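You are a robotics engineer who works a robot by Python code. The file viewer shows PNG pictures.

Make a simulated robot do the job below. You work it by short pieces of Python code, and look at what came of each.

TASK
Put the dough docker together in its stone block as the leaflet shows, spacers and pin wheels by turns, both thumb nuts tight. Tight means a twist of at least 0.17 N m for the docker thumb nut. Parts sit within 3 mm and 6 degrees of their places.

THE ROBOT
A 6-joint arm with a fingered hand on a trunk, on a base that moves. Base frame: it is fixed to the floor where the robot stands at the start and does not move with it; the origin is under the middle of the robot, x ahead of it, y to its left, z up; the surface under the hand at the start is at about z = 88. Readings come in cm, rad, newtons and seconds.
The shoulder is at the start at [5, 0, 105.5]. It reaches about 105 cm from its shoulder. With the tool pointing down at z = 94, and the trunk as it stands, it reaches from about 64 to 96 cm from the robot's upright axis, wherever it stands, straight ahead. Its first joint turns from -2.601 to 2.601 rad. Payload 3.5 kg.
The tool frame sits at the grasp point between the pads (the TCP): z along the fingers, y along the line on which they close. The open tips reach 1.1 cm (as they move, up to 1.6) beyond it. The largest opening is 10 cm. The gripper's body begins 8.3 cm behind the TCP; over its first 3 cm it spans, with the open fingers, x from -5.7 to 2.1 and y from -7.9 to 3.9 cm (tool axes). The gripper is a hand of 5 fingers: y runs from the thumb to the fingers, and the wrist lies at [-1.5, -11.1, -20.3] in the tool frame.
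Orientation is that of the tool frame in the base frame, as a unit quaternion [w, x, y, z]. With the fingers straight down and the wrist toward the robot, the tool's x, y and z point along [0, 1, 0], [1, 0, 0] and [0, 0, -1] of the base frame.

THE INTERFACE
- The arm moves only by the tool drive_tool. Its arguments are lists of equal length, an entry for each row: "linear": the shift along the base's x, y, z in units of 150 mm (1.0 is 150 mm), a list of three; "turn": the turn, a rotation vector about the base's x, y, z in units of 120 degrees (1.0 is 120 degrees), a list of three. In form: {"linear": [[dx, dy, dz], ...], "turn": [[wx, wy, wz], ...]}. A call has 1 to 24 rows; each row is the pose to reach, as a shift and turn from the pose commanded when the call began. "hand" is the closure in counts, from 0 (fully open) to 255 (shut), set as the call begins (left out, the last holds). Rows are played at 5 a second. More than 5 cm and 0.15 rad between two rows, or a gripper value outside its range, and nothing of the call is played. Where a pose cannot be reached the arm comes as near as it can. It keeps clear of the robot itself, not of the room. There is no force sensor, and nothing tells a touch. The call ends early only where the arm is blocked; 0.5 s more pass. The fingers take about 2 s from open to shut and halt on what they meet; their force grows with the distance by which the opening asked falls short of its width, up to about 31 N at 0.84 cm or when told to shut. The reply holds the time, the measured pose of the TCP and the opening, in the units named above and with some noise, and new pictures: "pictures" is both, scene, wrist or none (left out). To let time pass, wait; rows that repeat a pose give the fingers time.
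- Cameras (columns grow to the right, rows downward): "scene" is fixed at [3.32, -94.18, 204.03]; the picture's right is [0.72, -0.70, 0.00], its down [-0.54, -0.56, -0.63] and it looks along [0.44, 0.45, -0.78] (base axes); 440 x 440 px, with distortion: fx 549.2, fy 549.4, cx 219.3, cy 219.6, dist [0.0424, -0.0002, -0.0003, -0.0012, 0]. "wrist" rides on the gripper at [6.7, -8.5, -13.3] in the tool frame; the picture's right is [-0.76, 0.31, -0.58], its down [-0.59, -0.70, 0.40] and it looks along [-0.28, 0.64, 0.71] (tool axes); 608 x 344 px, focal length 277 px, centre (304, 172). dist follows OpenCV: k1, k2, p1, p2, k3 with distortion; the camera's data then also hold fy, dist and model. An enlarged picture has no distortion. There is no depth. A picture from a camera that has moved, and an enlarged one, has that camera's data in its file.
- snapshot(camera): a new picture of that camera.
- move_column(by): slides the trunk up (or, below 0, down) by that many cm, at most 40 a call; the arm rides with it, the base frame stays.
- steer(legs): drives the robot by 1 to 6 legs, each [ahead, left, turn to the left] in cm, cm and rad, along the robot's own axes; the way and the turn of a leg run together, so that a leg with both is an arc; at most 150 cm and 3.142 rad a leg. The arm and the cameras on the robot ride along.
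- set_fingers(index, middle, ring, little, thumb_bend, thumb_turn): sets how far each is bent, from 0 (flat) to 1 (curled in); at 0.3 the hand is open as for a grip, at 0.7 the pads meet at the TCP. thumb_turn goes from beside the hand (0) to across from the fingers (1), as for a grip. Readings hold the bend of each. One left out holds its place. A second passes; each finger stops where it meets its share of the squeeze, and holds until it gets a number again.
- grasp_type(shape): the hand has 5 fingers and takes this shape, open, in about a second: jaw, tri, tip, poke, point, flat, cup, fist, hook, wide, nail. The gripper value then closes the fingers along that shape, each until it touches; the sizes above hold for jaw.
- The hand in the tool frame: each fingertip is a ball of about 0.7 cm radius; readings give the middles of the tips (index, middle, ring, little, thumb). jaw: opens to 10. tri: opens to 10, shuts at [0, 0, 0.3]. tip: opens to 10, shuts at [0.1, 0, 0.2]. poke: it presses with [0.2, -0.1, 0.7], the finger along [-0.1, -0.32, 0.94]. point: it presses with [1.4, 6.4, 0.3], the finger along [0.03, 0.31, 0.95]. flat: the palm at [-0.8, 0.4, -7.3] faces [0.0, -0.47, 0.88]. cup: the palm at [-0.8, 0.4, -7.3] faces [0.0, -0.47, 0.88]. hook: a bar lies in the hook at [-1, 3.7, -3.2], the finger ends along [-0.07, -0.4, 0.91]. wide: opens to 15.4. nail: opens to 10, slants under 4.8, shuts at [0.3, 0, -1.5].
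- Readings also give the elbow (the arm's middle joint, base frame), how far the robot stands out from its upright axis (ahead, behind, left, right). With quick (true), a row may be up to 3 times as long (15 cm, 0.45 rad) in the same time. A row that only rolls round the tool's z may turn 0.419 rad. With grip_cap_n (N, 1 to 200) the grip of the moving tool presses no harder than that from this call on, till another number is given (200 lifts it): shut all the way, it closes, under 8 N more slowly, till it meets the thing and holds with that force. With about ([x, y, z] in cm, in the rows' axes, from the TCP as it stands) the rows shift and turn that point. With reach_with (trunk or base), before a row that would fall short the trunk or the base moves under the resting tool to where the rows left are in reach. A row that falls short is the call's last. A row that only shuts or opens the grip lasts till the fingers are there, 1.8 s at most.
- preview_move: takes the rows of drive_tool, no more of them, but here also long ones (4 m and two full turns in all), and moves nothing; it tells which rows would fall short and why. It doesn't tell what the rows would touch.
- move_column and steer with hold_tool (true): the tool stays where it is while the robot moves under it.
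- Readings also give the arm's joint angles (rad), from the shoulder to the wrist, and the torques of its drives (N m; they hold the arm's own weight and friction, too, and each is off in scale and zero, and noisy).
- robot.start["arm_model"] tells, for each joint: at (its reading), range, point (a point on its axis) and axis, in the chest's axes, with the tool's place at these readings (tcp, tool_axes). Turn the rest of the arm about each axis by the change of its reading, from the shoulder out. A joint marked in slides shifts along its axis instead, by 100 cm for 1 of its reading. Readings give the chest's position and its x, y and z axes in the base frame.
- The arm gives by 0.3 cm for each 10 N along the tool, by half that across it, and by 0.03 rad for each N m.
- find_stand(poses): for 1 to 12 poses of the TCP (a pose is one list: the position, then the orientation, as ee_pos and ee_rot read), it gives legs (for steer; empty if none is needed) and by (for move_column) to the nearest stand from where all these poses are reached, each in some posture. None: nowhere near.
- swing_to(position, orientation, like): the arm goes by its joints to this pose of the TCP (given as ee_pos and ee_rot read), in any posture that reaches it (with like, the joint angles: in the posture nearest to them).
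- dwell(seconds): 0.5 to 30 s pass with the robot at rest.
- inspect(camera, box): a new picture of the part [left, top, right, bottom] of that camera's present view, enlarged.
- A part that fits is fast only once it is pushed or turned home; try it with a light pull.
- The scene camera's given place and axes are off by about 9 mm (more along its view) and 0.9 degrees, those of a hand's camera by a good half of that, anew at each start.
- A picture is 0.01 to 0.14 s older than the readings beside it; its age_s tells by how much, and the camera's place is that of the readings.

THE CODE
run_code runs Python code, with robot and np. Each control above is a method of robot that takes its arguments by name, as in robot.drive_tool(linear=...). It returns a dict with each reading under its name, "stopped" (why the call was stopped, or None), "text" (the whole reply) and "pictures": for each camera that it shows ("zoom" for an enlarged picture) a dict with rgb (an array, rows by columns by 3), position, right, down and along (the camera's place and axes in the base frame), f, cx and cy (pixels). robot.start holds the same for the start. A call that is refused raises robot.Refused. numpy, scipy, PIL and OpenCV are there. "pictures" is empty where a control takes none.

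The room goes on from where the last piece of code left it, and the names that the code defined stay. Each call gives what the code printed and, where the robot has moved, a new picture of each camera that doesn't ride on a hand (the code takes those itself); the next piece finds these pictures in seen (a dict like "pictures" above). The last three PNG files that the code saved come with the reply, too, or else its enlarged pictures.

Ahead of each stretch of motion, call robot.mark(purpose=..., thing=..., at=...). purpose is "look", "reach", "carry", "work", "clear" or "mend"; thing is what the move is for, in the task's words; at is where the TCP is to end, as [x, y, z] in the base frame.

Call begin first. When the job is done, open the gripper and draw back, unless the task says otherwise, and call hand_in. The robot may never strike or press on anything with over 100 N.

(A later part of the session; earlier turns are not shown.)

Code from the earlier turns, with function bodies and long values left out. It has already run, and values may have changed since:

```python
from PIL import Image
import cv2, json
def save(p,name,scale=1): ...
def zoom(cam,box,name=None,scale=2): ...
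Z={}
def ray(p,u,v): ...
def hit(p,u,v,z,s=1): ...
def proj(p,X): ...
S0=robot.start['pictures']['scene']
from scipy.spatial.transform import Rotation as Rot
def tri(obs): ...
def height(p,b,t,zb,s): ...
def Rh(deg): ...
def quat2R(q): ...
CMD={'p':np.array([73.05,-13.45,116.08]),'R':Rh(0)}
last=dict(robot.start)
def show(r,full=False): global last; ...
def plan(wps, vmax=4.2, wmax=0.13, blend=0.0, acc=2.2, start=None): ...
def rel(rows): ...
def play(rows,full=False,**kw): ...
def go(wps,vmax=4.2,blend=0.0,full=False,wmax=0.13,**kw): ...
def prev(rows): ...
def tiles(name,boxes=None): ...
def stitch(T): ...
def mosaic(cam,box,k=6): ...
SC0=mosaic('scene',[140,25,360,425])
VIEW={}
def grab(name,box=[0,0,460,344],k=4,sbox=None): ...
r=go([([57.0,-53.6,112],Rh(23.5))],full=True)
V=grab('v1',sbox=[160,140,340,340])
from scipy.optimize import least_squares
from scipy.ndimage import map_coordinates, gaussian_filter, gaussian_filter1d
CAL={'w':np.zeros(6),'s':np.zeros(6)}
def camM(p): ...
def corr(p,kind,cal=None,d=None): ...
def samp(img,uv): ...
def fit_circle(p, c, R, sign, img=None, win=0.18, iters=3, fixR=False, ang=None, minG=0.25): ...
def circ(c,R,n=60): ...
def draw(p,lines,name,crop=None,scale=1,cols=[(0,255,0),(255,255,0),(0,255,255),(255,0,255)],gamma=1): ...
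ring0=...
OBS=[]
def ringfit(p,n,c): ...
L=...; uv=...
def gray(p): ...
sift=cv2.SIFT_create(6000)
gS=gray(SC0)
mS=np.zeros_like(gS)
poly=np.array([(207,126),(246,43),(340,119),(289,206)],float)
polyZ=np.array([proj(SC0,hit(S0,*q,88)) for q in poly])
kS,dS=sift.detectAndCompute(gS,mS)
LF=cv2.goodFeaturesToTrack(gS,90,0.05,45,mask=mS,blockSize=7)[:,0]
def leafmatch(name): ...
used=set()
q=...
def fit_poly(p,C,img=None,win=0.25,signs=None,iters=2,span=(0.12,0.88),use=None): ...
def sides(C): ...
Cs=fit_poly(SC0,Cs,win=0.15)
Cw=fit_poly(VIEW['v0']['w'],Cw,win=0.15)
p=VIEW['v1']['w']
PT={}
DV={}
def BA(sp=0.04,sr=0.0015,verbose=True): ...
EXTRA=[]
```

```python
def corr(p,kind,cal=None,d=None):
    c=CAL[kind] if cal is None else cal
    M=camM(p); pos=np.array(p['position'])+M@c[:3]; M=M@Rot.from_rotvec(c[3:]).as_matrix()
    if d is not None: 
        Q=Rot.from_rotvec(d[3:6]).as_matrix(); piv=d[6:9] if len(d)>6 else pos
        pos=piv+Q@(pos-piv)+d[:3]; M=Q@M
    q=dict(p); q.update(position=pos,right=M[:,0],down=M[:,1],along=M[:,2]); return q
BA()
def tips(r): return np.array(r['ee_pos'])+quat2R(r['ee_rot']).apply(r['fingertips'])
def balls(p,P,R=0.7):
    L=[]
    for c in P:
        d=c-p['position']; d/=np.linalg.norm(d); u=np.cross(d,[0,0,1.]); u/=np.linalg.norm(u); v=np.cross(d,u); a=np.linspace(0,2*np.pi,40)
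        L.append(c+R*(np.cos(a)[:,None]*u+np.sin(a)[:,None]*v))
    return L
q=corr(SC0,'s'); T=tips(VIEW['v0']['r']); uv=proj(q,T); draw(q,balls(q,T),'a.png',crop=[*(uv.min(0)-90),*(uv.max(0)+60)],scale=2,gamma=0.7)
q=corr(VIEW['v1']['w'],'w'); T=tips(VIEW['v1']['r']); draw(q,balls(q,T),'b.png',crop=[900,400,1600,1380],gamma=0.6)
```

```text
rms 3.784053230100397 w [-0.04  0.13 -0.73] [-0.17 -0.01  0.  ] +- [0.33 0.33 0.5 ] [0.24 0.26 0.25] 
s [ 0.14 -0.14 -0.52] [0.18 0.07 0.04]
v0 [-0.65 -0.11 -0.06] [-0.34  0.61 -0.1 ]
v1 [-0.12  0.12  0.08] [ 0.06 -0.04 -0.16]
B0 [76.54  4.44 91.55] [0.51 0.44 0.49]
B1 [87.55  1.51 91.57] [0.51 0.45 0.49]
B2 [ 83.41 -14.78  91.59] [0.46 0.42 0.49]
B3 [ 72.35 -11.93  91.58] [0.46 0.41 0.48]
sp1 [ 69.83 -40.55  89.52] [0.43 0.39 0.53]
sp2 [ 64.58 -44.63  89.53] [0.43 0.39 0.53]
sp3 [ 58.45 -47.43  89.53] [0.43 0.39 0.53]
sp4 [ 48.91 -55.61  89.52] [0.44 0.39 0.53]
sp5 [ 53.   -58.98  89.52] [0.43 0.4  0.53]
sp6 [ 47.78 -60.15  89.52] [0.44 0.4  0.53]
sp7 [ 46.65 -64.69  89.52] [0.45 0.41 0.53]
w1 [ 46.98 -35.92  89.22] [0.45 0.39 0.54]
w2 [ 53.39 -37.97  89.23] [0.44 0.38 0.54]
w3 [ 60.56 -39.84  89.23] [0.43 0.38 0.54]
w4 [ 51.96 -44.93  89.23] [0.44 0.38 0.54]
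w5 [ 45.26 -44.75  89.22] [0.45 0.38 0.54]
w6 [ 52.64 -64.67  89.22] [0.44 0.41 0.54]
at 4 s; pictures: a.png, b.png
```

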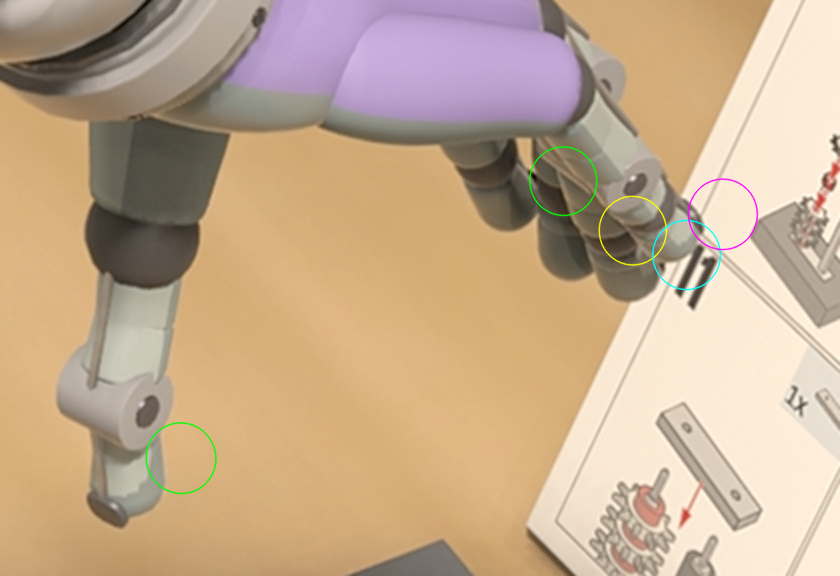

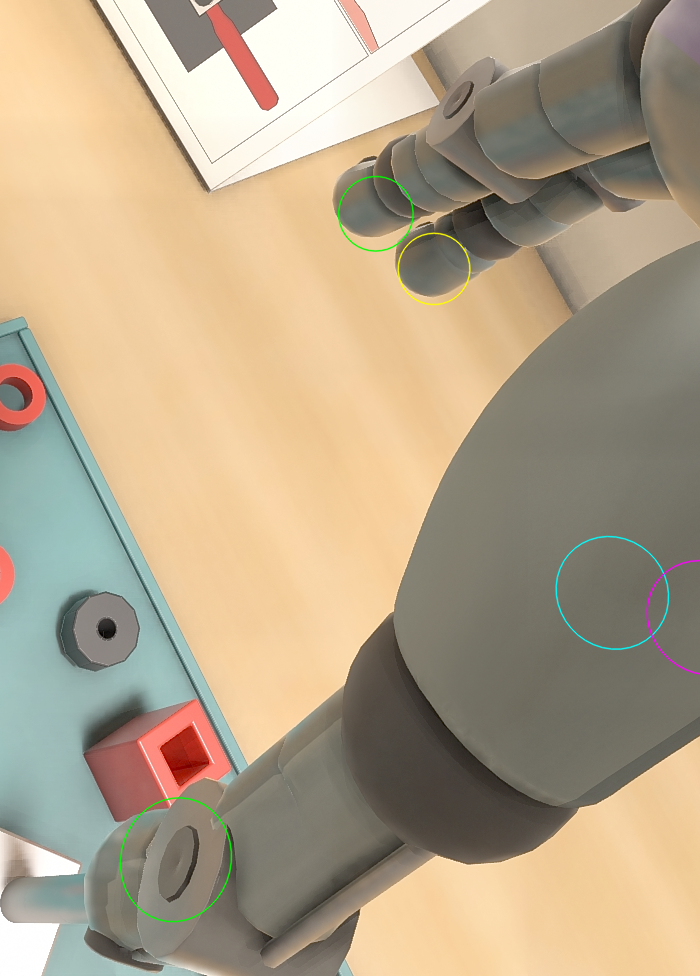

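```python
q=corr(SC0,'s'); T0=tips(VIEW['v0']['r']); uv=proj(q,T0); o=(uv.min(0)-90).astype(int)
TS=[(SC0,T0[i],o+(np.array(u)+.5)/2-.5) for i,u in [(0,(501,197)),(1,(570,248)),(2,(628,268)),(4,(126,485))]]
T1=tips(VIEW['v1']['r']); TW=[(VIEW['v1']['w'],T1[i],np.array(u)+[900,400]) for i,u in [(0,(372,197)),(1,(433,259)),(4,(143,873))]]
EXTRA=[lambda cw,cs: np.concatenate([(proj(corr(p,'s',cs),X)-u)/3.0 for p,X,u in TS]), lambda cw,cs: np.concatenate([(proj(corr(p,'w',cw),X)-u)/5.0 for p,X,u in TW])]
def BA(sp=0.04,sr=0.0015,verbose=True,iters=8):
    names=sorted({o[2] for o in OBS}); 
    for n in names:
        if n not in PT:
            ob=[(corr(VIEW[v][k],k),*uv,1) for v,k,m,uv,w in OBS if m==n]
            PT[n]=tri(ob)[0] if len(ob)>1 else hit(ob[0][0],*ob[0][1:3],89.3)
    vs=sorted({o[0] for o in OBS if o[1]=='w'}); ni={n:i for i,n in enumerate(names)}; vi={v:i for i,v in enumerate(vs)}
    grp={}
    for v,k,n,uv,w in OBS: grp.setdefault((v,k),[]).append((ni[n],*uv,w))
    grp={k:np.array(g) for k,g in grp.items()}
    sI=[ni[n] for n in names if n[:2]=='sp' and len(n)==3]; wI=[ni[n] for n in names if n[0]=='w' and len(n)==2]; bI=[ni[n] for n in names if n[0]=='B']
    nobs=2*len(OBS)
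    def f(x):
        cw,cs=x[:6],x[6:12]; D=x[12:12+6*len(vs)].reshape(-1,6); X=x[12+6*len(vs):].reshape(-1,3); out=[]
        for (v,k),g in grp.items():
            q=corr(VIEW[v][k],k,cw if k=='w' else cs,np.r_[D[vi[v]],VIEW[v]['r']['ee_pos']] if k=='w' else None)
            out.append(((proj(q,X[g[:,0].astype(int)])-g[:,1:3])*g[:,3:4]/0.4).ravel())
        out+= [cw/np.r_[[.35]*3,[.006]*3],cs/np.r_[.7,.7,1.2,[.011]*3],(D/np.r_[[sp]*3,[sr]*3]).ravel()]
        for I,s_ in((sI,.01),(wI,.01),(bI,.03)): out.append((X[I,2]-X[I,2].mean())/s_)
        out.append([(X[sI,2].mean()-X[wI,2].mean()-0.25)/0.1])
        for fn in EXTRA: out.append(fn(cw,cs))
        return np.concatenate(out)
    x=np.r_[CAL['w'],CAL['s'],np.concatenate([DV.get(v,np.zeros(6)) for v in vs]),np.concatenate([PT[n] for n in names])]
    for it in range(iters):
        r0=f(x); J=np.stack([(f(x+1e-6*e)-r0)/1e-6 for e in np.eye(len(x))],1)
        w=np.ones(len(r0))
        if it>1: w[:nobs]=1/np.sqrt(1+(r0[:nobs]/2)**2)
        J=J*w[:,None]; x=x-np.linalg.lstsq(J,r0*w,rcond=None)[0]
    r0=f(x); CAL['w'],CAL['s']=x[:6],x[6:12]
    for v in vs: DV[v]=x[12+6*vi[v]:18+6*vi[v]]
    for n in names: PT[n]=x[12+6*len(vs)+3*ni[n]:][:3]
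    sd=np.sqrt(np.diag(np.linalg.inv(J.T@J)))
    print('rms',np.sqrt(np.mean(r0[:nobs]**2)),'w',CAL['w'][:3],np.degrees(CAL['w'][3:]),'+-',sd[:3],np.degrees(sd[3:6]),'\ns',CAL['s'][:3],np.degrees(CAL['s'][3:]))
    print('extra',[fn(CAL['w'],CAL['s']) for fn in EXTRA])
    if verbose:
        for v in vs: print(v,DV[v][:3],np.degrees(DV[v][3:]))
        for n in names:
            if n[0]!='L': print(n,PT[n],sd[12+6*len(vs)+3*ni[n]:][:3])
BA()
q=corr(SC0,'s'); T=tips(VIEW['v0']['r']); uv=proj(q,T); draw(q,balls(q,T),'a.png',crop=[*(uv.min(0)-90),*(uv.max(0)+60)],scale=2,gamma=0.7)
q=corr(VIEW['v1']['w'],'w'); T=tips(VIEW['v1']['r']); draw(q,balls(q,T),'b.png',crop=[900,400,1600,1380],gamma=0.6)
```

```text
rms 0.1267999637593919 w [0.15 0.35 0.07] [-0.15  0.13  0.24] +- [0.07 0.06 0.08] [0.13 0.17 0.13] 
s [-0.54 -0.63 -1.22] [0.05 0.73 0.74]
extra [array([ 0.05,  0.07,  0.21, -0.31, -0.44,  0.35, -0.15, -1.11]), array([-1.49,  0.32, -1.53, -0.56,  1.79,  0.41])]
v0 [-0.03  0.01  0.01] [ 0.02  0.01 -0.04]
v1 [ 0.03 -0.   -0.01] [-0.   -0.05 -0.02]
B0 [78.05  4.27 91.08] [0.1  0.11 0.12]
B1 [89.22  1.3  91.08] [0.12 0.11 0.12]
B2 [ 84.87 -15.11  91.08] [0.1  0.09 0.11]
B3 [ 73.72 -12.15  91.08] [0.09 0.08 0.11]
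sp1 [ 70.17 -41.08  89.75] [0.1  0.07 0.13]
sp2 [ 65.   -45.08  89.75] [0.1  0.08 0.13]
sp3 [ 59.01 -47.79  89.75] [0.09 0.08 0.13]
sp4 [ 49.16 -56.08  89.75] [0.1  0.1  0.13]
sp5 [ 53.21 -59.53  89.75] [0.11 0.1  0.13]
sp6 [ 47.96 -60.62  89.75] [0.11 0.1  0.13]
sp7 [ 46.75 -65.16  89.75] [0.11 0.11 0.13]
w1 [ 47.42 -36.43  89.72] [0.09 0.09 0.13]
w2 [ 54.03 -38.54  89.72] [0.09 0.08 0.13]
w3 [ 60.99 -40.39  89.72] [0.09 0.08 0.13]
w4 [ 52.63 -45.28  89.72] [0.09 0.08 0.13]
w5 [ 45.56 -45.24  89.72] [0.1  0.09 0.13]
w6 [ 52.65 -65.3   89.72] [0.12 0.11 0.13]
at 4 s; pictures: a.png, b.png
```

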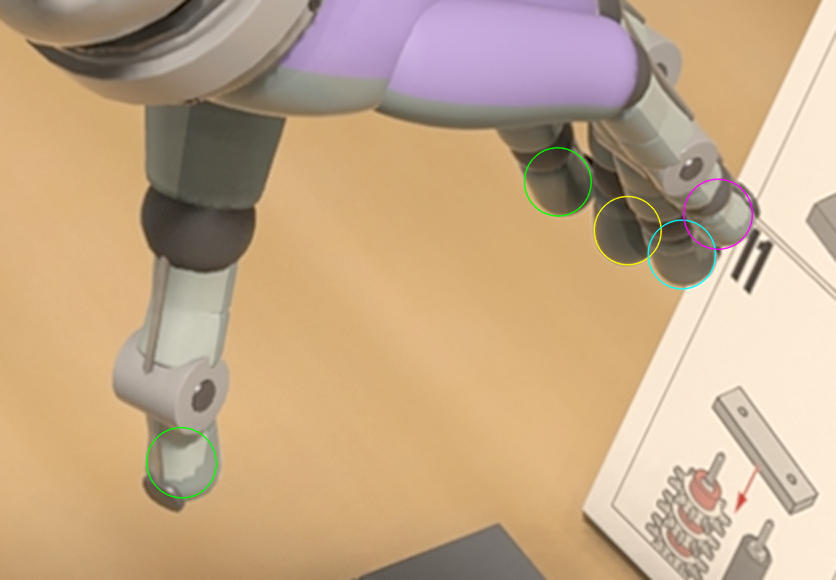

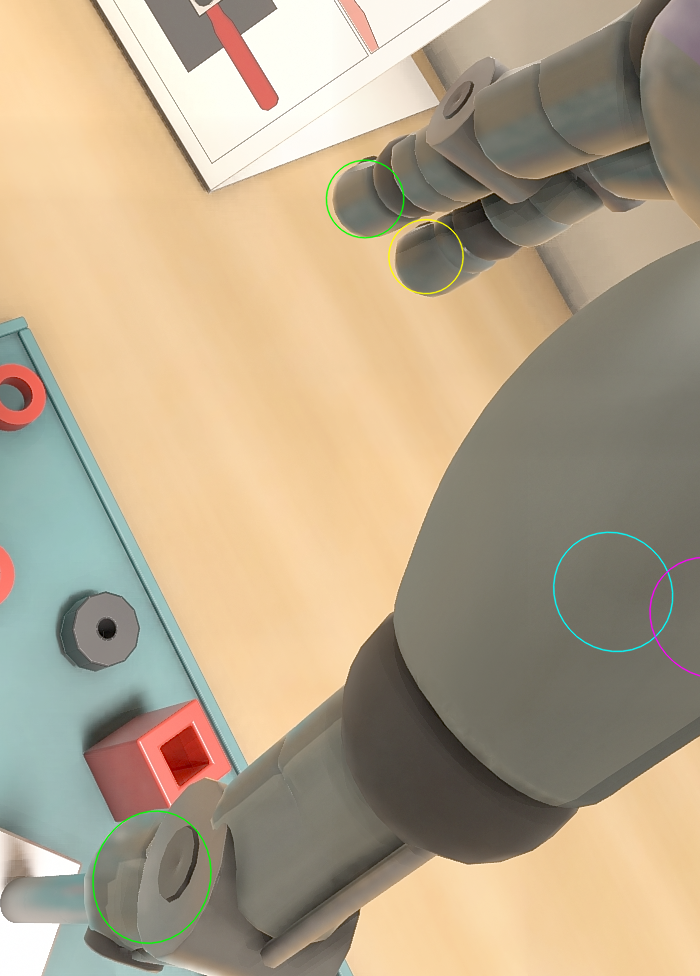

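```python
import inspect as _i
def cam(v,k='w'):
    return corr(VIEW[v][k],k,None,np.r_[DV[v],VIEW[v]['r']['ee_pos']] if k=='w' and v in DV else None)
q=cam('v0','s'); za=corr(Z['a'],'s')
ZT=PT['sp3'][2]-0.8; print('tray floor',ZT)
print('axle',height(za,(347,518),(380,226),ZT+.6,2.2),height(za,(347,518),(387,174),ZT+.6,2.2))
print('blk',height(corr(Z['d'],'s'),(421,745),(427,823),PT['B3'][2],2.2))
c=[hit(za,*u,ZT+.6,2.2) for u in [(151,777),(301,829),(443,481)]]; c.append(c[0]+c[2]-c[1])
FC=fit_poly(q,c,win=0.12,use=[1,1,1,0]); print(FC,sides(FC))
st=[hit(za,*u,ZT+.6+12.2,2.2) for u in [(288,404),(387,174)]]; print(st,np.linalg.norm(st[0]-st[1]),np.degrees(np.arctan2(*(st[1]-st[0])[1::-1])),FC.mean(0))
w0=cam('v0'); zw=corr(Z['w2'],'w',None,np.r_[DV['v0'],VIEW['v0']['r']['ee_pos']])
ZB=PT['B0'][2]
Bc=np.mean([PT['B%d'%i] for i in range(4)],0); print('block centre',Bc,sides(np.array([PT['B%d'%i] for i in range(4)])))
for z in (ZB-0.6,):
    print([hit(zw,*u,z,2) for u in [(496,82),(866,466)]])
print([hit(zw,*u,ZB,2) for u in [(311,166),(497,60),(882,464),(722,593)]])
print([hit(corr(Z['d'],'s'),*u,ZB,2.2) for u in [(321,357),(437,312),(611,527),(494,576)]])
print(tri([(zw,496,82,2),(corr(Z['d'],'s'),439,332,2.2)]))
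uv=proj(q,FC); draw(q,[np.vstack([FC,FC[:1]])]+st,'a.png',crop=[*(uv.min(0)-[60,200]),*(uv.max(0)+60)],scale=2.2)
```

```text
tray floor 88.95065266383126
axle (np.float64(10.61), np.float64(0.07), array([ 59.58, -53.18,  89.55])) (np.float64(12.37), np.float64(0.06), array([ 59.58, -53.18,  89.55]))
blk (np.float64(-2.71), np.float64(0.04), array([ 73.7 , -12.17,  91.08]))
[[ 52.53 -54.36  89.55]
 [ 53.75 -57.18  89.55]
 [ 61.54 -53.92  89.55]
 [ 60.34 -51.15  89.55]] (array([3.07, 8.45, 3.02, 8.45]), array([ -66.56,   22.66,  113.47, -157.67]))
[array([ 54.62, -55.12, 101.75]), array([ 59.64, -53.07, 101.75])] 5.424592379833019 22.25737968412564 [ 57.04 -54.15  89.55]
block centre [81.46 -5.42 91.08] (array([11.56, 16.97, 11.54, 16.98]), array([ -14.89, -104.82,  165.16,   75.22]))
[array([84.12, -1.71, 90.48]), array([81.99, -9.95, 90.48])]
[array([81.  , -0.72, 91.08]), array([84.15, -1.58, 91.08]), array([ 81.89, -10.1 ,  91.08]), array([78.71, -9.22, 91.08])]
[array([81.02, -0.79, 91.08]), array([84.17, -1.65, 91.08]), array([ 81.93, -10.15,  91.08]), array([78.78, -9.35, 91.08])]
(array([84.15, -1.71, 90.44]), [0.01, 0.01])
at 4 s; pictures: a.png
```

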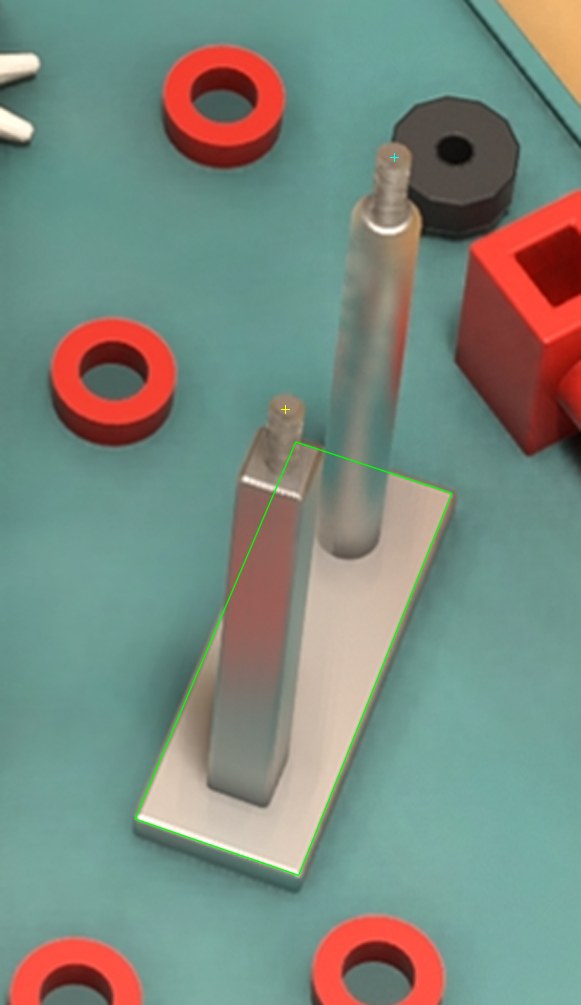

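```python
def play(rows,full=False,check=True,**kw):
    for i in range(0,len(rows),24):
        part=rows[i:i+24]
        if check:
            t=robot.preview_move(**rel(part))['text']
            if 'fall short' in t: raise RuntimeError(t)
        r=robot.drive_tool(**rel(part),**kw)
        CMD['p'],CMD['R']=np.array(part[-1][0]),part[-1][1]
        show(r,full)
        if r['stopped'] or 'out of reach' in r['text']: print(r['text']); raise RuntimeError('stopped')
    return r
robot.mark(purpose='reach',thing='docker frame',at=[57.1,-54.2,99])
r=robot.move_column(by=15.5,hold_tool=True); show(r,True)
prev([(np.array([57.1,-54.2,104]),Rh(22.4)),(np.array([57.1,-54.2,98]),Rh(22.4)),(np.array([57.1,-54.2,105]),Rh(22.4)),(np.array([81.5,-5.4,105]),Rh(75)),(np.array([81.5,-5.4,99]),Rh(75))])
```

```text
t 6.5 pos [60.22, -45.37, 112.79] err [0.04 0.07 0.09] rot(deg) [-0.03  0.16  0.  ] w 9.99 stopped None
clock: 6.5
ee_pos: [60.22, -45.37, 112.79]
ee_rot: [-0.001, 0.583, 0.813, 0.001]
gripper_width: 9.99
shape: tri
bend: [0.31, 0.3, 0.94, 0.95, 0.29, 0.98]
fingertips: [[0.84, 5.49, 0.03], [-0.92, 5.71, 0.4], [-2.42, -1.65, -4.12], [-3.42, -1.58, -4.76], [-0.08, -5.83, 0.28]]
joint angles: [0.841, 1.751, 0.0, 0.208, 0.592, -1.482, -1.138]
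joint torques: [-0.27, 17.49, -0.22, 2.87, 1.3, -0.03, -0.11]
elbow: [43.62, -43.2, 131.29]
trunk travel left (down, up): [-70.5, 0.5]
robot x, y, heading: [0.25, 0.12, -0.002]
stands out: [67.5, 31.0, 31.0, 56.3]
chest position: [0.02, 0.02, 120.73]
chest axes: [[1.0, 0.0, -0.0005], [0.0, 1.0, 0.0005], [0.0005, -0.0005, 1.0]]
would fall short: row 4 (row 4: the arm would meet the robot's body; short by 26.3 cm and 0.436 rad; another posture of the arm reaches the last pose; with reach_with the robot looks for a place from which the rows are in reach)
fingertips at the last pose, as now bent (base frame): [[82.1, 0.2, 99.1], [83.9, -0.1, 98.7], [83.4, -7.6, 103.2], [84.4, -7.8, 103.9], [80.0, -11.0, 98.8]]
at 6 s; pictures: scene
```

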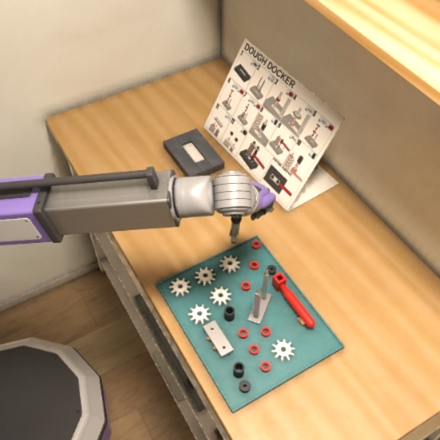

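```python
def okp(rows):
    t=robot.preview_move(**rel(rows))['text']; return 'fall short' not in t, t
B=np.array([81.5,-5.4,0])
for z in (99,101,103,105):
    res=[]
    for h in (50,55,60,65,70,75,80):
        o,t=okp([(np.array([70,-30,z]),Rh(30)),(B+[0,0,z],Rh(40)),(B+[0,0,z],Rh(h))]); res.append((h,o))
    print(z,res)
print(t)
for z in (104,):
    print([(h,okp([(B+[0,0,z],Rh(0)),(B+[0,0,z],Rh(-60)),(B+[0,0,z],Rh(h))])[0]) for h in (-90,-105,-120,-130,-140,-150)])
print(okp([(np.array([57.1,-54.2,104]),Rh(22.4)),(np.array([57.1,-54.2,99]),Rh(22.4)),(np.array([57.1,-54.2,106]),Rh(22.4))]))
```

```text
99 [(50, True), (55, True), (60, True), (65, True), (70, True), (75, True), (80, True)]
101 [(50, True), (55, True), (60, True), (65, True), (70, True), (75, True), (80, True)]
103 [(50, True), (55, True), (60, True), (65, True), (70, True), (75, True), (80, True)]
105 [(50, True), (55, True), (60, True), (65, True), (70, True), (75, False), (80, False)]
would fall short: row 3 (row 3: the arm would meet the robot's body; short by 0.0 cm and 0.14 rad; no clear posture reaches the last pose from here; it does with the base 21.2 cm ahead and 21.2 to the left; it does with the tool turned by [0.157, -0.209, 0.0] rad about the base axes; with reach_with the robot looks for a place from which the rows are in reach)
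fingertips at the last pose, as now bent (base frame): [[81.6, 0.2, 105.1], [83.4, 0.1, 104.7], [83.6, -7.4, 109.2], [84.6, -7.5, 109.9], [80.5, -11.1, 104.8]]
[(-90, True), (-105, True), (-120, True), (-130, False), (-140, False), (-150, False)]
(True, 'every row is in reach\nfingertips at the last pose, as now bent (base frame): [[61.9, -51.2, 106.1], [62.7, -52.8, 105.7], [56.5, -57.0, 110.2], [57.0, -57.9, 110.9], [51.8, -56.4, 105.8]]')
at 6 s; pictures: scene
```

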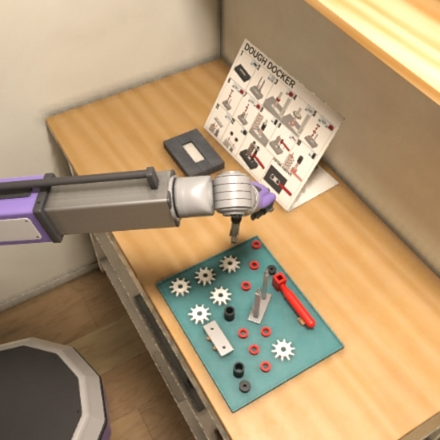

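```python
CMD['p']=np.array([60.2,-45.4,112.75]); CMD['R']=Rot.from_rotvec(np.radians([0.17,-0.05,0]))*Rh(18.7)
r=go([([57.2,-54.2,107],Rh(22.4)),([57.2,-54.2,103.7],None)],blend=2,hand=35,full=True)
V=grab('v2',sbox=[200,190,320,330]); q=cam('v2'); T=tips(r)
draw(q,balls(q,T)+st+[np.vstack([FC,FC[:1]])],'a.png',scale=0.7); q=cam('v2','s'); draw(q,balls(q,T)+st,'b.png',scale=1.2)
```

```text
t 7.8 pos [57.24, -54.12, 103.73] err [0.04 0.08 0.03] rot(deg) [-0.1   0.06  0.03] w 8.68 stopped None
clock: 7.8
ee_pos: [57.24, -54.12, 103.73]
ee_rot: [0.0, 0.556, 0.831, -0.001]
gripper_width: 8.68
shape: tri
bend: [0.35, 0.36, 0.94, 0.95, 0.35, 0.98]
fingertips: [[0.93, 4.98, 0.15], [-0.84, 5.05, 0.36], [-2.42, -1.65, -4.12], [-3.42, -1.58, -4.76], [0.0, -5.05, 0.36]]
joint angles: [0.953, 1.616, 0.0, 0.253, 0.628, -1.471, -1.365]
joint torques: [-0.34, 18.52, -0.45, -0.68, 1.19, -0.08, -0.08]
elbow: [41.58, -51.74, 123.77]
joints allow a turn about the tool's z of: [3.316, -0.175]
trunk travel left (down, up): [-70.5, 0.5]
robot x, y, heading: [0.25, 0.12, -0.002]
stands out: [64.4, 31.0, 31.0, 65.6]
chest position: [0.02, -0.01, 120.73]
chest axes: [[1.0, 0.0, -0.0005], [0.0, 1.0, 0.0008], [0.0005, -0.0008, 1.0]]
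at 8 s; pictures: scene, a.png, b.png
```

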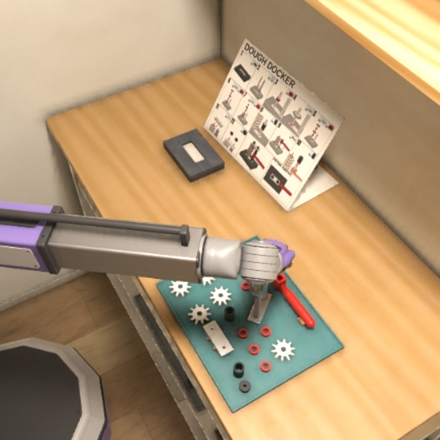

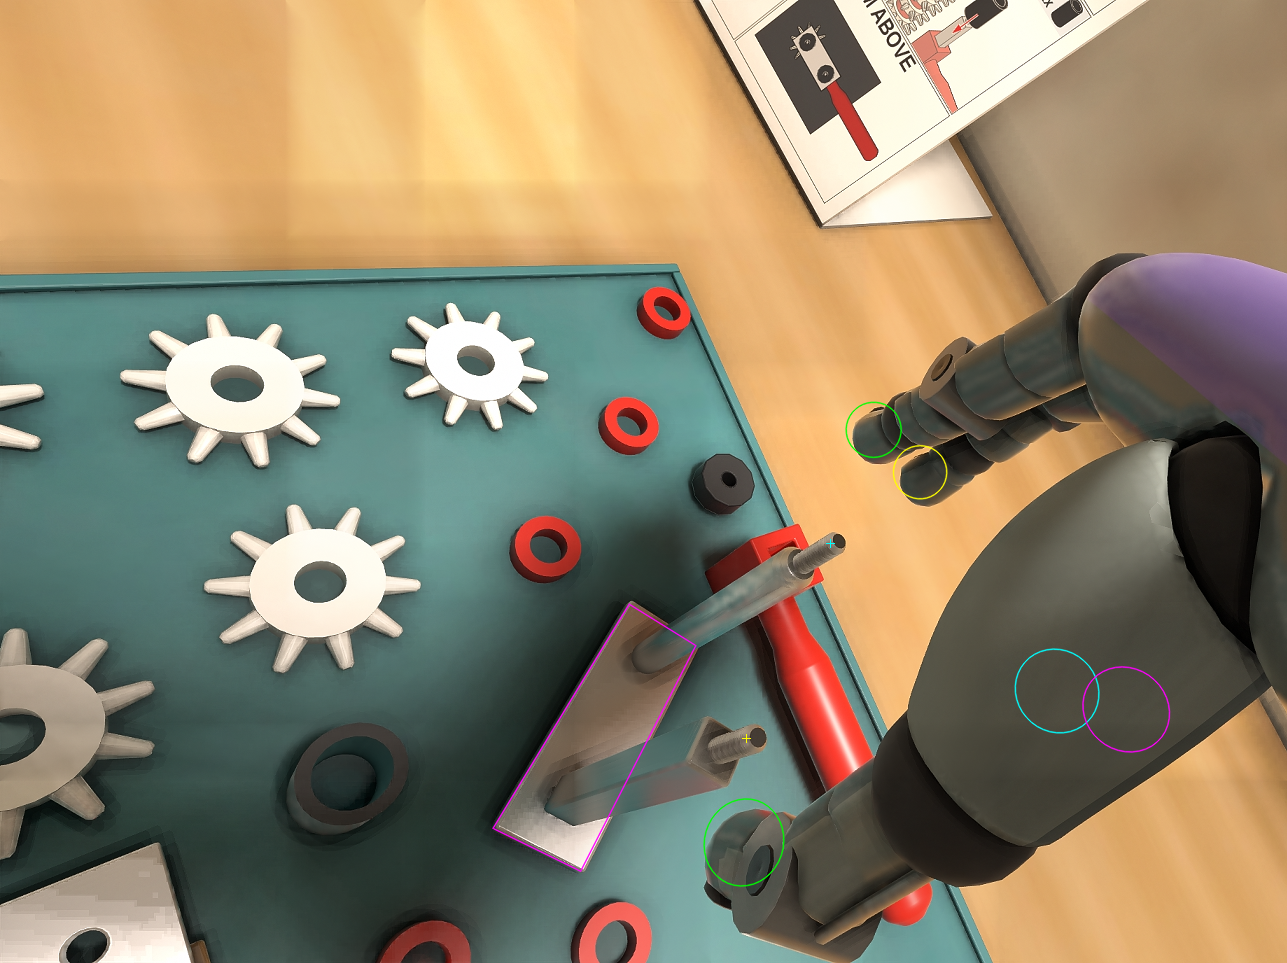

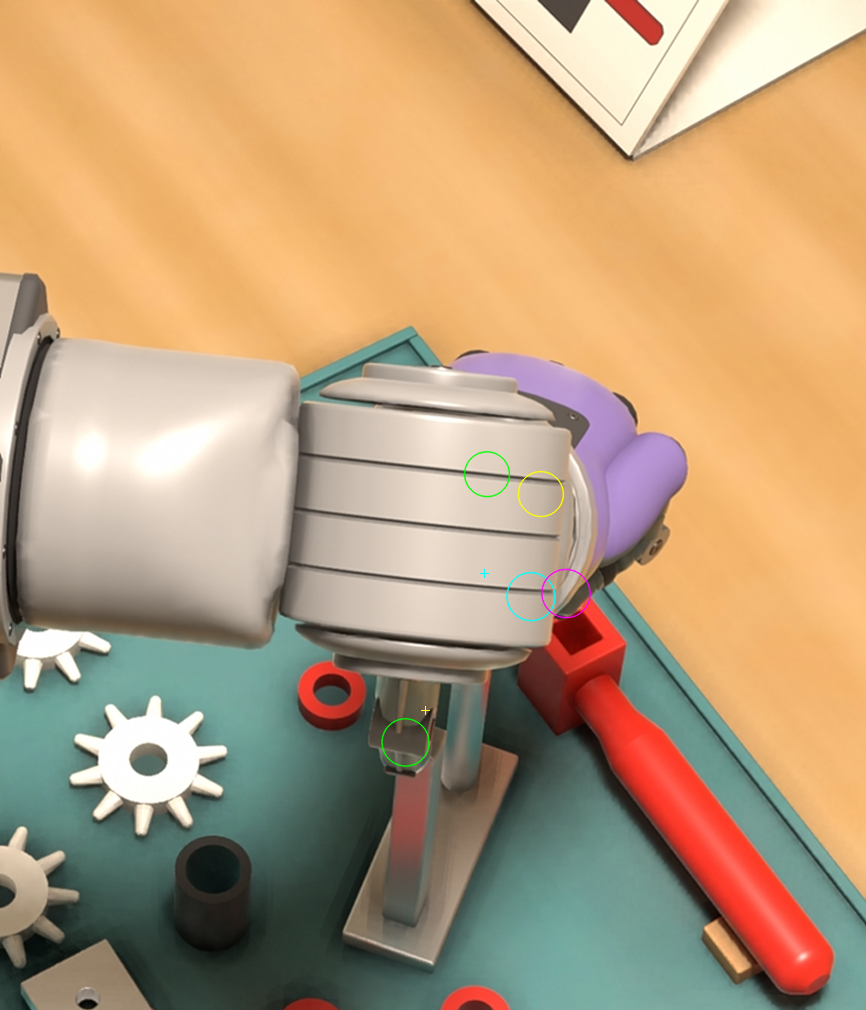

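```python
def addrings(v,names,kind='w',mininl=0.6):
    p=cam(v,kind); L=[]
    for n in names:
        uv=proj(p,PT[n]); H,W=p['rgb'].shape[:2]
        if not(30<uv[0]<W-30 and 30<uv[1]<H-30): continue
        try: a,b=ringfit(p,n,PT[n])
        except Exception as e: continue
        if a is None or b is None or a['inl']<0.8 or b['inl']<mininl or abs(a['R']-0.65)>0.04 or np.linalg.norm(a['c']-b['c'])>0.04: continue
        print(n,a['c']-PT[n],round(a['R'],3),round(b['R'],3),end='; ')
        OBS.append((v,kind,n,(a['uv']+b['uv'])/2 if n[0]=='s' else a['uv'],1))
    print()
addrings('v2',list(ring0))
try:
    for i,qq in leafmatch('v2'):
        if i in used: OBS.append(('v2','w','L%d'%i,qq,0.7))
except Exception as e: print(e)
import types
src_prior=0.03
BA()
q=cam('v2'); za=corr(Z['a'],'s'); zf=corr(Z['f'],'s')
print(tri([(q,837,541,0.7),(zf,375,249,2)]),tri([(q,757,737,0.7),(zf,196,663,2)]))
FC2=fit_poly(q,FC,win=0.15); print(FC2,sides(FC2),FC2.mean(0))
```

```text
sp1 [0.06 0.03 0.  ] 0.647 1.154; sp2 [0.07 0.02 0.  ] 0.648 1.158; sp3 [0.07 0.01 0.  ] 0.651 1.153; w2 [0.06 0.01 0.  ] 0.653 1.701; w3 [0.06 0.02 0.  ] 0.649 1.703; w4 [0.07 0.   0.  ] 0.653 1.701; 
v2 253 82
8
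rms 0.11904170458813244 w [0.12 0.37 0.07] [-0.12  0.22  0.21] +- [0.06 0.06 0.08] [0.1  0.15 0.1 ] 
s [-0.56 -0.64 -1.11] [0.05 0.76 0.65]
extra [array([ 0.09,  0.06,  0.24, -0.29, -0.4 ,  0.38, -0.23, -1.19]), array([-1.52,  0.32, -1.58, -0.55,  1.8 ,  0.42])]
v0 [-0.03  0.01  0.01] [ 0.02  0.02 -0.02]
v1 [ 0.06 -0.   -0.01] [ 0.   -0.05  0.03]
v2 [-0.03 -0.    0.  ] [-0.01 -0.01 -0.06]
B0 [78.04  4.22 91.11] [0.09 0.1  0.1 ]
B1 [89.21  1.27 91.11] [0.11 0.1  0.1 ]
B2 [ 84.89 -15.13  91.11] [0.09 0.08 0.1 ]
B3 [ 73.73 -12.18  91.12] [0.08 0.07 0.1 ]
sp1 [ 70.22 -41.09  89.79] [0.08 0.06 0.1 ]
sp2 [ 65.06 -45.09  89.79] [0.08 0.06 0.1 ]
sp3 [ 59.07 -47.81  89.79] [0.07 0.06 0.1 ]
sp4 [ 49.24 -56.09  89.79] [0.08 0.07 0.1 ]
sp5 [ 53.29 -59.53  89.79] [0.08 0.07 0.1 ]
sp6 [ 48.04 -60.63  89.79] [0.08 0.07 0.1 ]
sp7 [ 46.84 -65.17  89.79] [0.08 0.08 0.1 ]
w1 [ 47.48 -36.48  89.76] [0.07 0.07 0.1 ]
w2 [ 54.09 -38.57  89.76] [0.07 0.06 0.1 ]
w3 [ 61.05 -40.41  89.76] [0.08 0.06 0.1 ]
w4 [ 52.7  -45.31  89.76] [0.07 0.06 0.1 ]
w5 [ 45.63 -45.27  89.76] [0.07 0.07 0.1 ]
w6 [ 52.74 -65.31  89.76] [0.09 0.07 0.1 ]
(array([ 59.61, -53.14, 102.  ]), [0.03, 0.03]) (array([ 54.62, -55.21, 102.05]), [0.03, 0.03])
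[[ 52.63 -54.33  89.55]
 [ 53.84 -57.18  89.55]
 [ 61.69 -54.07  89.55]
 [ 60.53 -51.06  89.55]] (array([3.1 , 8.45, 3.22, 8.54]), array([ -67.16,   21.63,  111.11, -157.54])) [ 57.17 -54.16  89.55]
at 8 s; pictures: none, as the robot has not moved
```

```python
def hold(n=1): return [(CMD['p'].copy(),CMD['R'])]*n
r=go([([56.95,-54.3,99.5],Rh(22.5))],vmax=2)
r=play(hold(1),hand=255,grip_cap_n=20,full=True,check=False)
V=grab('v3',box=[150,100,400,344],k=5,sbox=[225,250,300,330]); q=cam('v3'); T=tips(r)
draw(q,balls(q,T[[0,1,4]])+[np.vstack([FC2,FC2[:1]]),[59.61,-53.14,102],[54.62,-55.21,102]],'a.png',scale=0.8); q=cam('v3','s'); draw(q,balls(q,T[[4]])+[np.vstack([FC2,FC2[:1]])],'b.png',scale=1.6)
```

```text
t 8.7 pos [57.11, -54.31, 99.56] err [ 0.16 -0.01  0.06] rot(deg) [-0.1   0.06 -0.07] w 8.68 stopped None
t 10.9 pos [57.11, -54.31, 99.61] err [ 0.16 -0.01  0.11] rot(deg) [-0.1   0.06 -0.07] w 3.02 stopped None
clock: 10.9
ee_pos: [57.11, -54.31, 99.61]
ee_rot: [0.0, 0.556, 0.831, -0.001]
gripper_width: 3.02
shape: tri
bend: [0.61, 0.66, 0.97, 1.0, 0.63, 1.0]
fingertips: [[0.65, 1.8, 0.24], [-0.87, 1.47, -0.01], [-2.29, -1.93, -4.74], [-3.18, -1.81, -5.59], [0.19, -0.54, -0.42]]
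joint angles: [0.955, 1.56, 0.0, 0.253, 0.632, -1.426, -1.4]
joint torques: [-0.21, 18.72, -0.11, -1.64, 1.24, -0.12, -0.04]
elbow: [41.62, -51.67, 120.05]
joints allow a turn about the tool's z of: [3.491, -0.698]
trunk travel left (down, up): [-70.5, 0.5]
robot x, y, heading: [0.25, 0.12, -0.002]
stands out: [62.9, 31.0, 31.0, 65.6]
chest position: [0.02, -0.01, 120.73]
chest axes: [[1.0, 0.0, -0.0005], [0.0, 1.0, 0.0007], [0.0005, -0.0007, 1.0]]
at 13 s; pictures: scene, a.png, b.png
```

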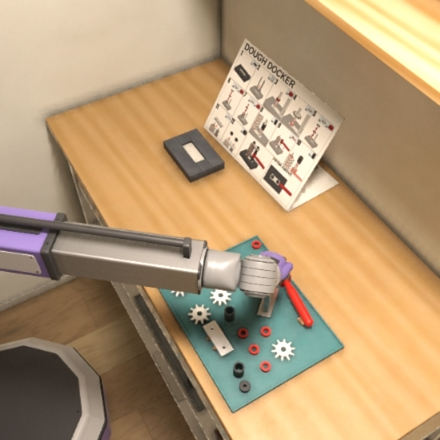

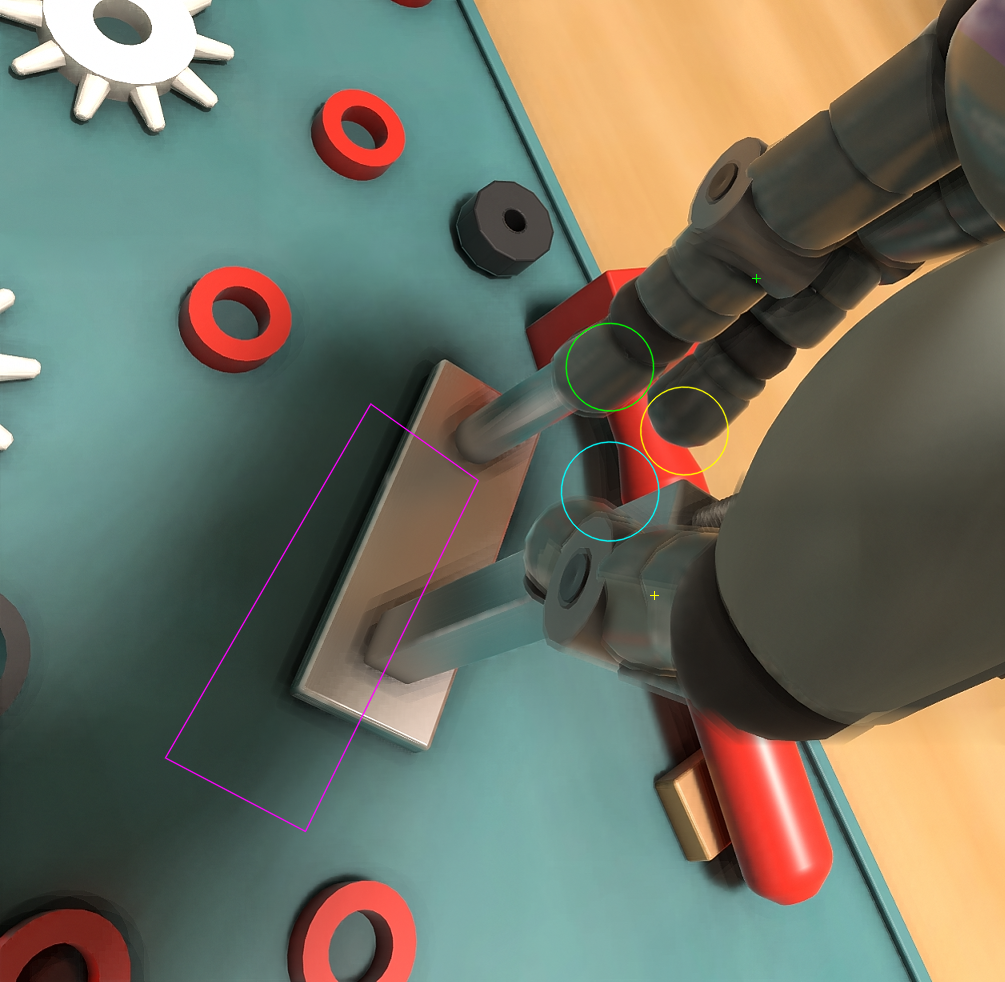

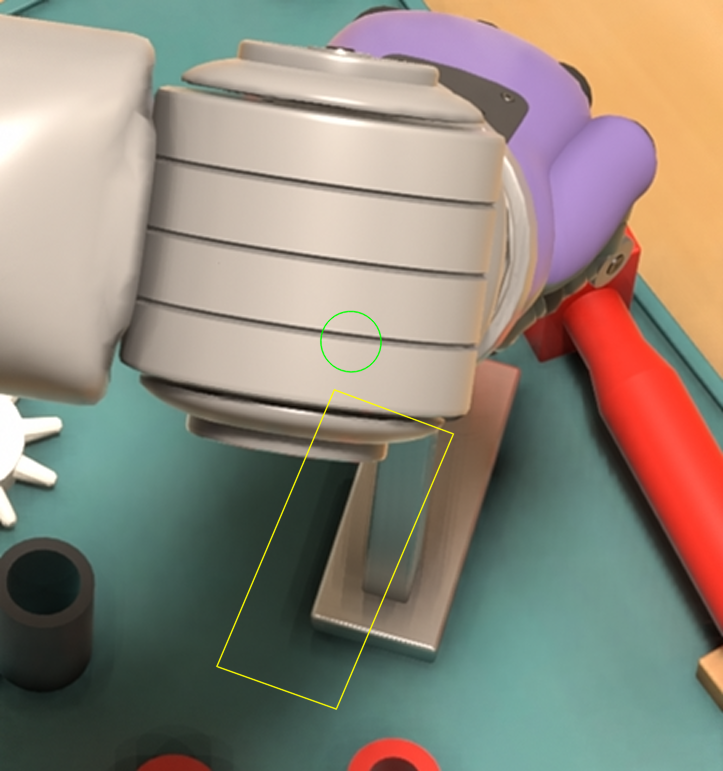

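```python
V=grab('v3b',box=[200,120,400,320],k=6,sbox=[235,260,300,330]); q=cam('v3b')
draw(q,[],'a.png',scale=0.85,gamma=0.65); draw(cam('v3b','s'),[],'b.png',scale=2,gamma=0.8)
print(q['rgb'].shape)
```

```text
(1204, 1204, 3)
at 13 s; pictures: a.png, b.png
```

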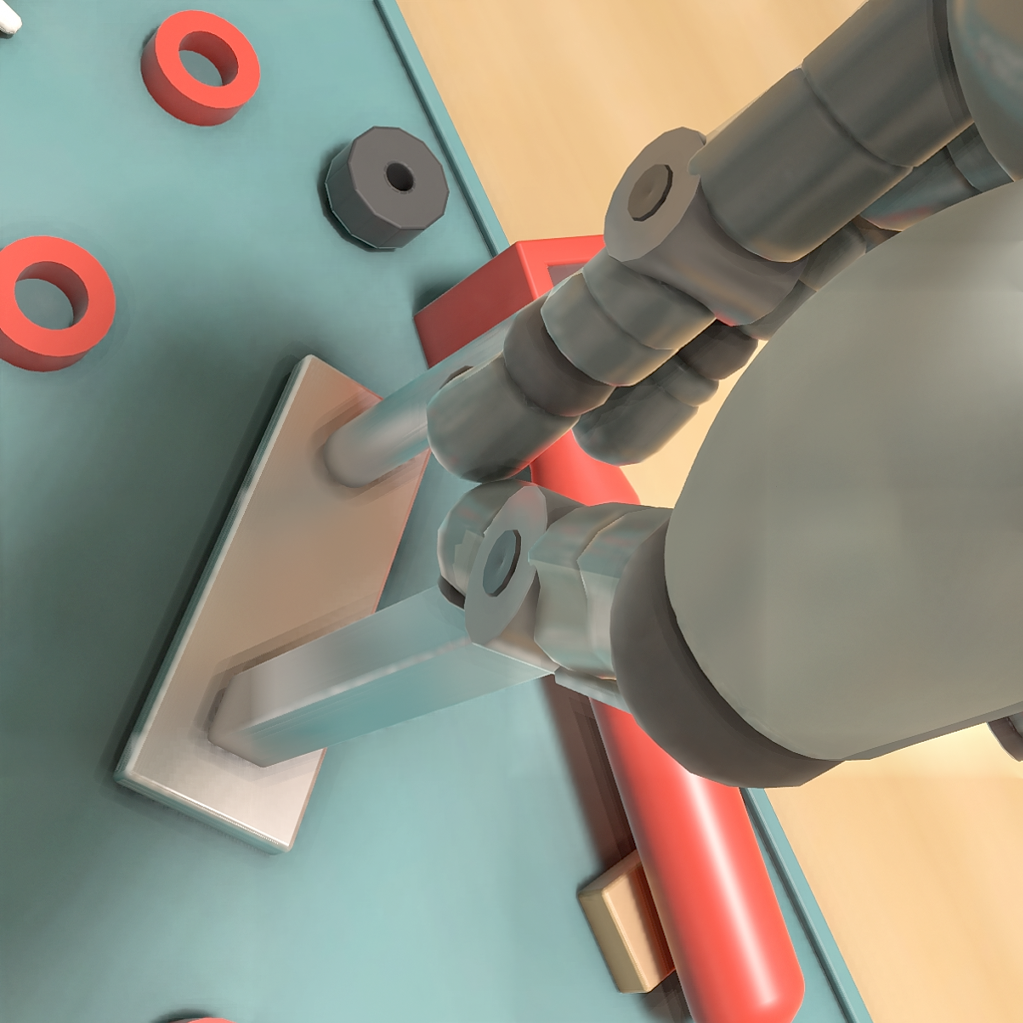

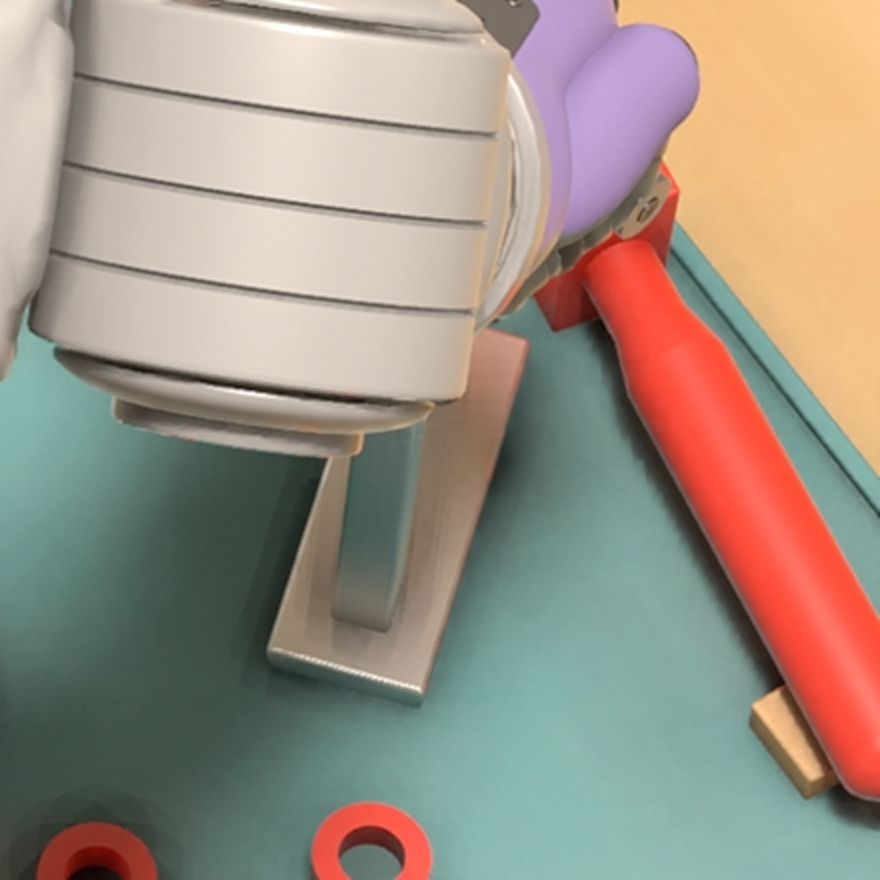

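```python
qw=cam('v3b'); qs=cam('v3b','s')
def fitpose(obs,x0):
    def f(x):
        R=Rot.from_rotvec(x[3:]); return np.concatenate([proj(p,x[:3]+R.apply(m))-((np.array([u,v])+.5)/s-.5) for p,m,u,v,s in obs])
    s=least_squares(f,x0); print('res',s.fun); return s.x
# frame model: x along the plate toward the axle, y left, z up, origin at the plate's top centre
hl,hw=4.28,1.55
x=fitpose([(qw,[-hl,hw,0],118,773,.85),(qw,[-hl,-hw,0],290,846,.85),(qw,[hl,hw,0],308,355,.85),(qs,[-hl,hw,0],269,652,2),(qs,[-hl,-hw,0],424,691,2),(qs,[hl,-hw,0],529,341,2)],[58,-55,89.6,0,0,0.4])
R=Rot.from_rotvec(x[3:]); print(x[:3],R.as_euler('ZYX',degrees=True))
def box(c,h):
    c=np.array(c,float); S=np.array([[-1,-1],[1,-1],[1,1],[-1,1],[-1,-1]]); t=np.c_[S*h[:2],np.full(5,h[2])]+c; b=np.c_[S*h[:2],np.full(5,-h[2])]+c
    return [t,b]+[np.array([t[i],b[i]]) for i in range(4)]
def frame_lines(x):
    R=Rot.from_rotvec(x[3:]); L=box([0,0,-.3],np.array([hl,hw,.3]))+box([-2.7,0,5.3],np.array([.6,.6,5.3]))+[circ([2.7,0,0],.6),circ([2.7,0,10.6],.6),circ([2.7,0,12.4],.3),circ([-2.7,0,12.4],.3)]
    return [x[:3]+R.apply(l) for l in L]
Rt=quat2R(last['ee_rot']); pt=np.array(last['ee_pos'])
for m in ([-2.7,0,0],[2.7,0,0],[-2.7,0,10.6],[2.7,0,10.6],[-2.7,0,12.4],[2.7,0,12.4],[-hl,hw,-.6],[-hl,-hw,-.6],[hl,hw,-.6],[hl,-hw,-.6]):
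    X=x[:3]+R.apply(m); print(m,X,'tool',Rt.inv().apply(X-pt))
draw(qw,frame_lines(x),'a.png',scale=0.85,gamma=0.65,cols=[(0,255,0)]); draw(qs,frame_lines(x),'b.png',scale=2,cols=[(0,255,0)])
```

```text
res [ 2.43 -0.85 -1.84  1.13 -0.95  1.1  -0.02  0.94 -1.5  -0.75  0.84 -3.49]
[ 59.9  -54.48  89.44] [26.38 -0.39 -6.34]
[-2.7, 0, 0] [ 57.48 -55.68  89.42] tool [-1.4  -0.16 10.19]
[2.7, 0, 0] [ 62.32 -53.28  89.46] tool [-1.03  5.23 10.14]
[-2.7, 0, 10.6] [ 56.9  -54.67  99.96] tool [-0.25 -0.33 -0.34]
[2.7, 0, 10.6] [ 61.74 -52.27  99.99] tool [ 0.12  5.06 -0.39]
[-2.7, 0, 12.4] [ 56.8  -54.49 101.74] tool [-0.05 -0.36 -2.13]
[2.7, 0, 12.4] [ 61.64 -52.09 101.78] tool [ 0.32  5.03 -2.18]
[-4.28, 1.55, -0.6] [ 55.42 -55.06  88.64] tool [-0.04 -1.83 10.97]
[-4.28, -1.55, -0.6] [ 56.78 -57.82  88.98] tool [-3.11 -1.62 10.63]
[4.28, 1.55, -0.6] [ 63.09 -51.26  88.7 ] tool [ 0.55  6.71 10.9 ]
[4.28, -1.55, -0.6] [ 64.45 -54.02  89.04] tool [-2.52  6.92 10.56]
at 13 s; pictures: a.png, b.png
```

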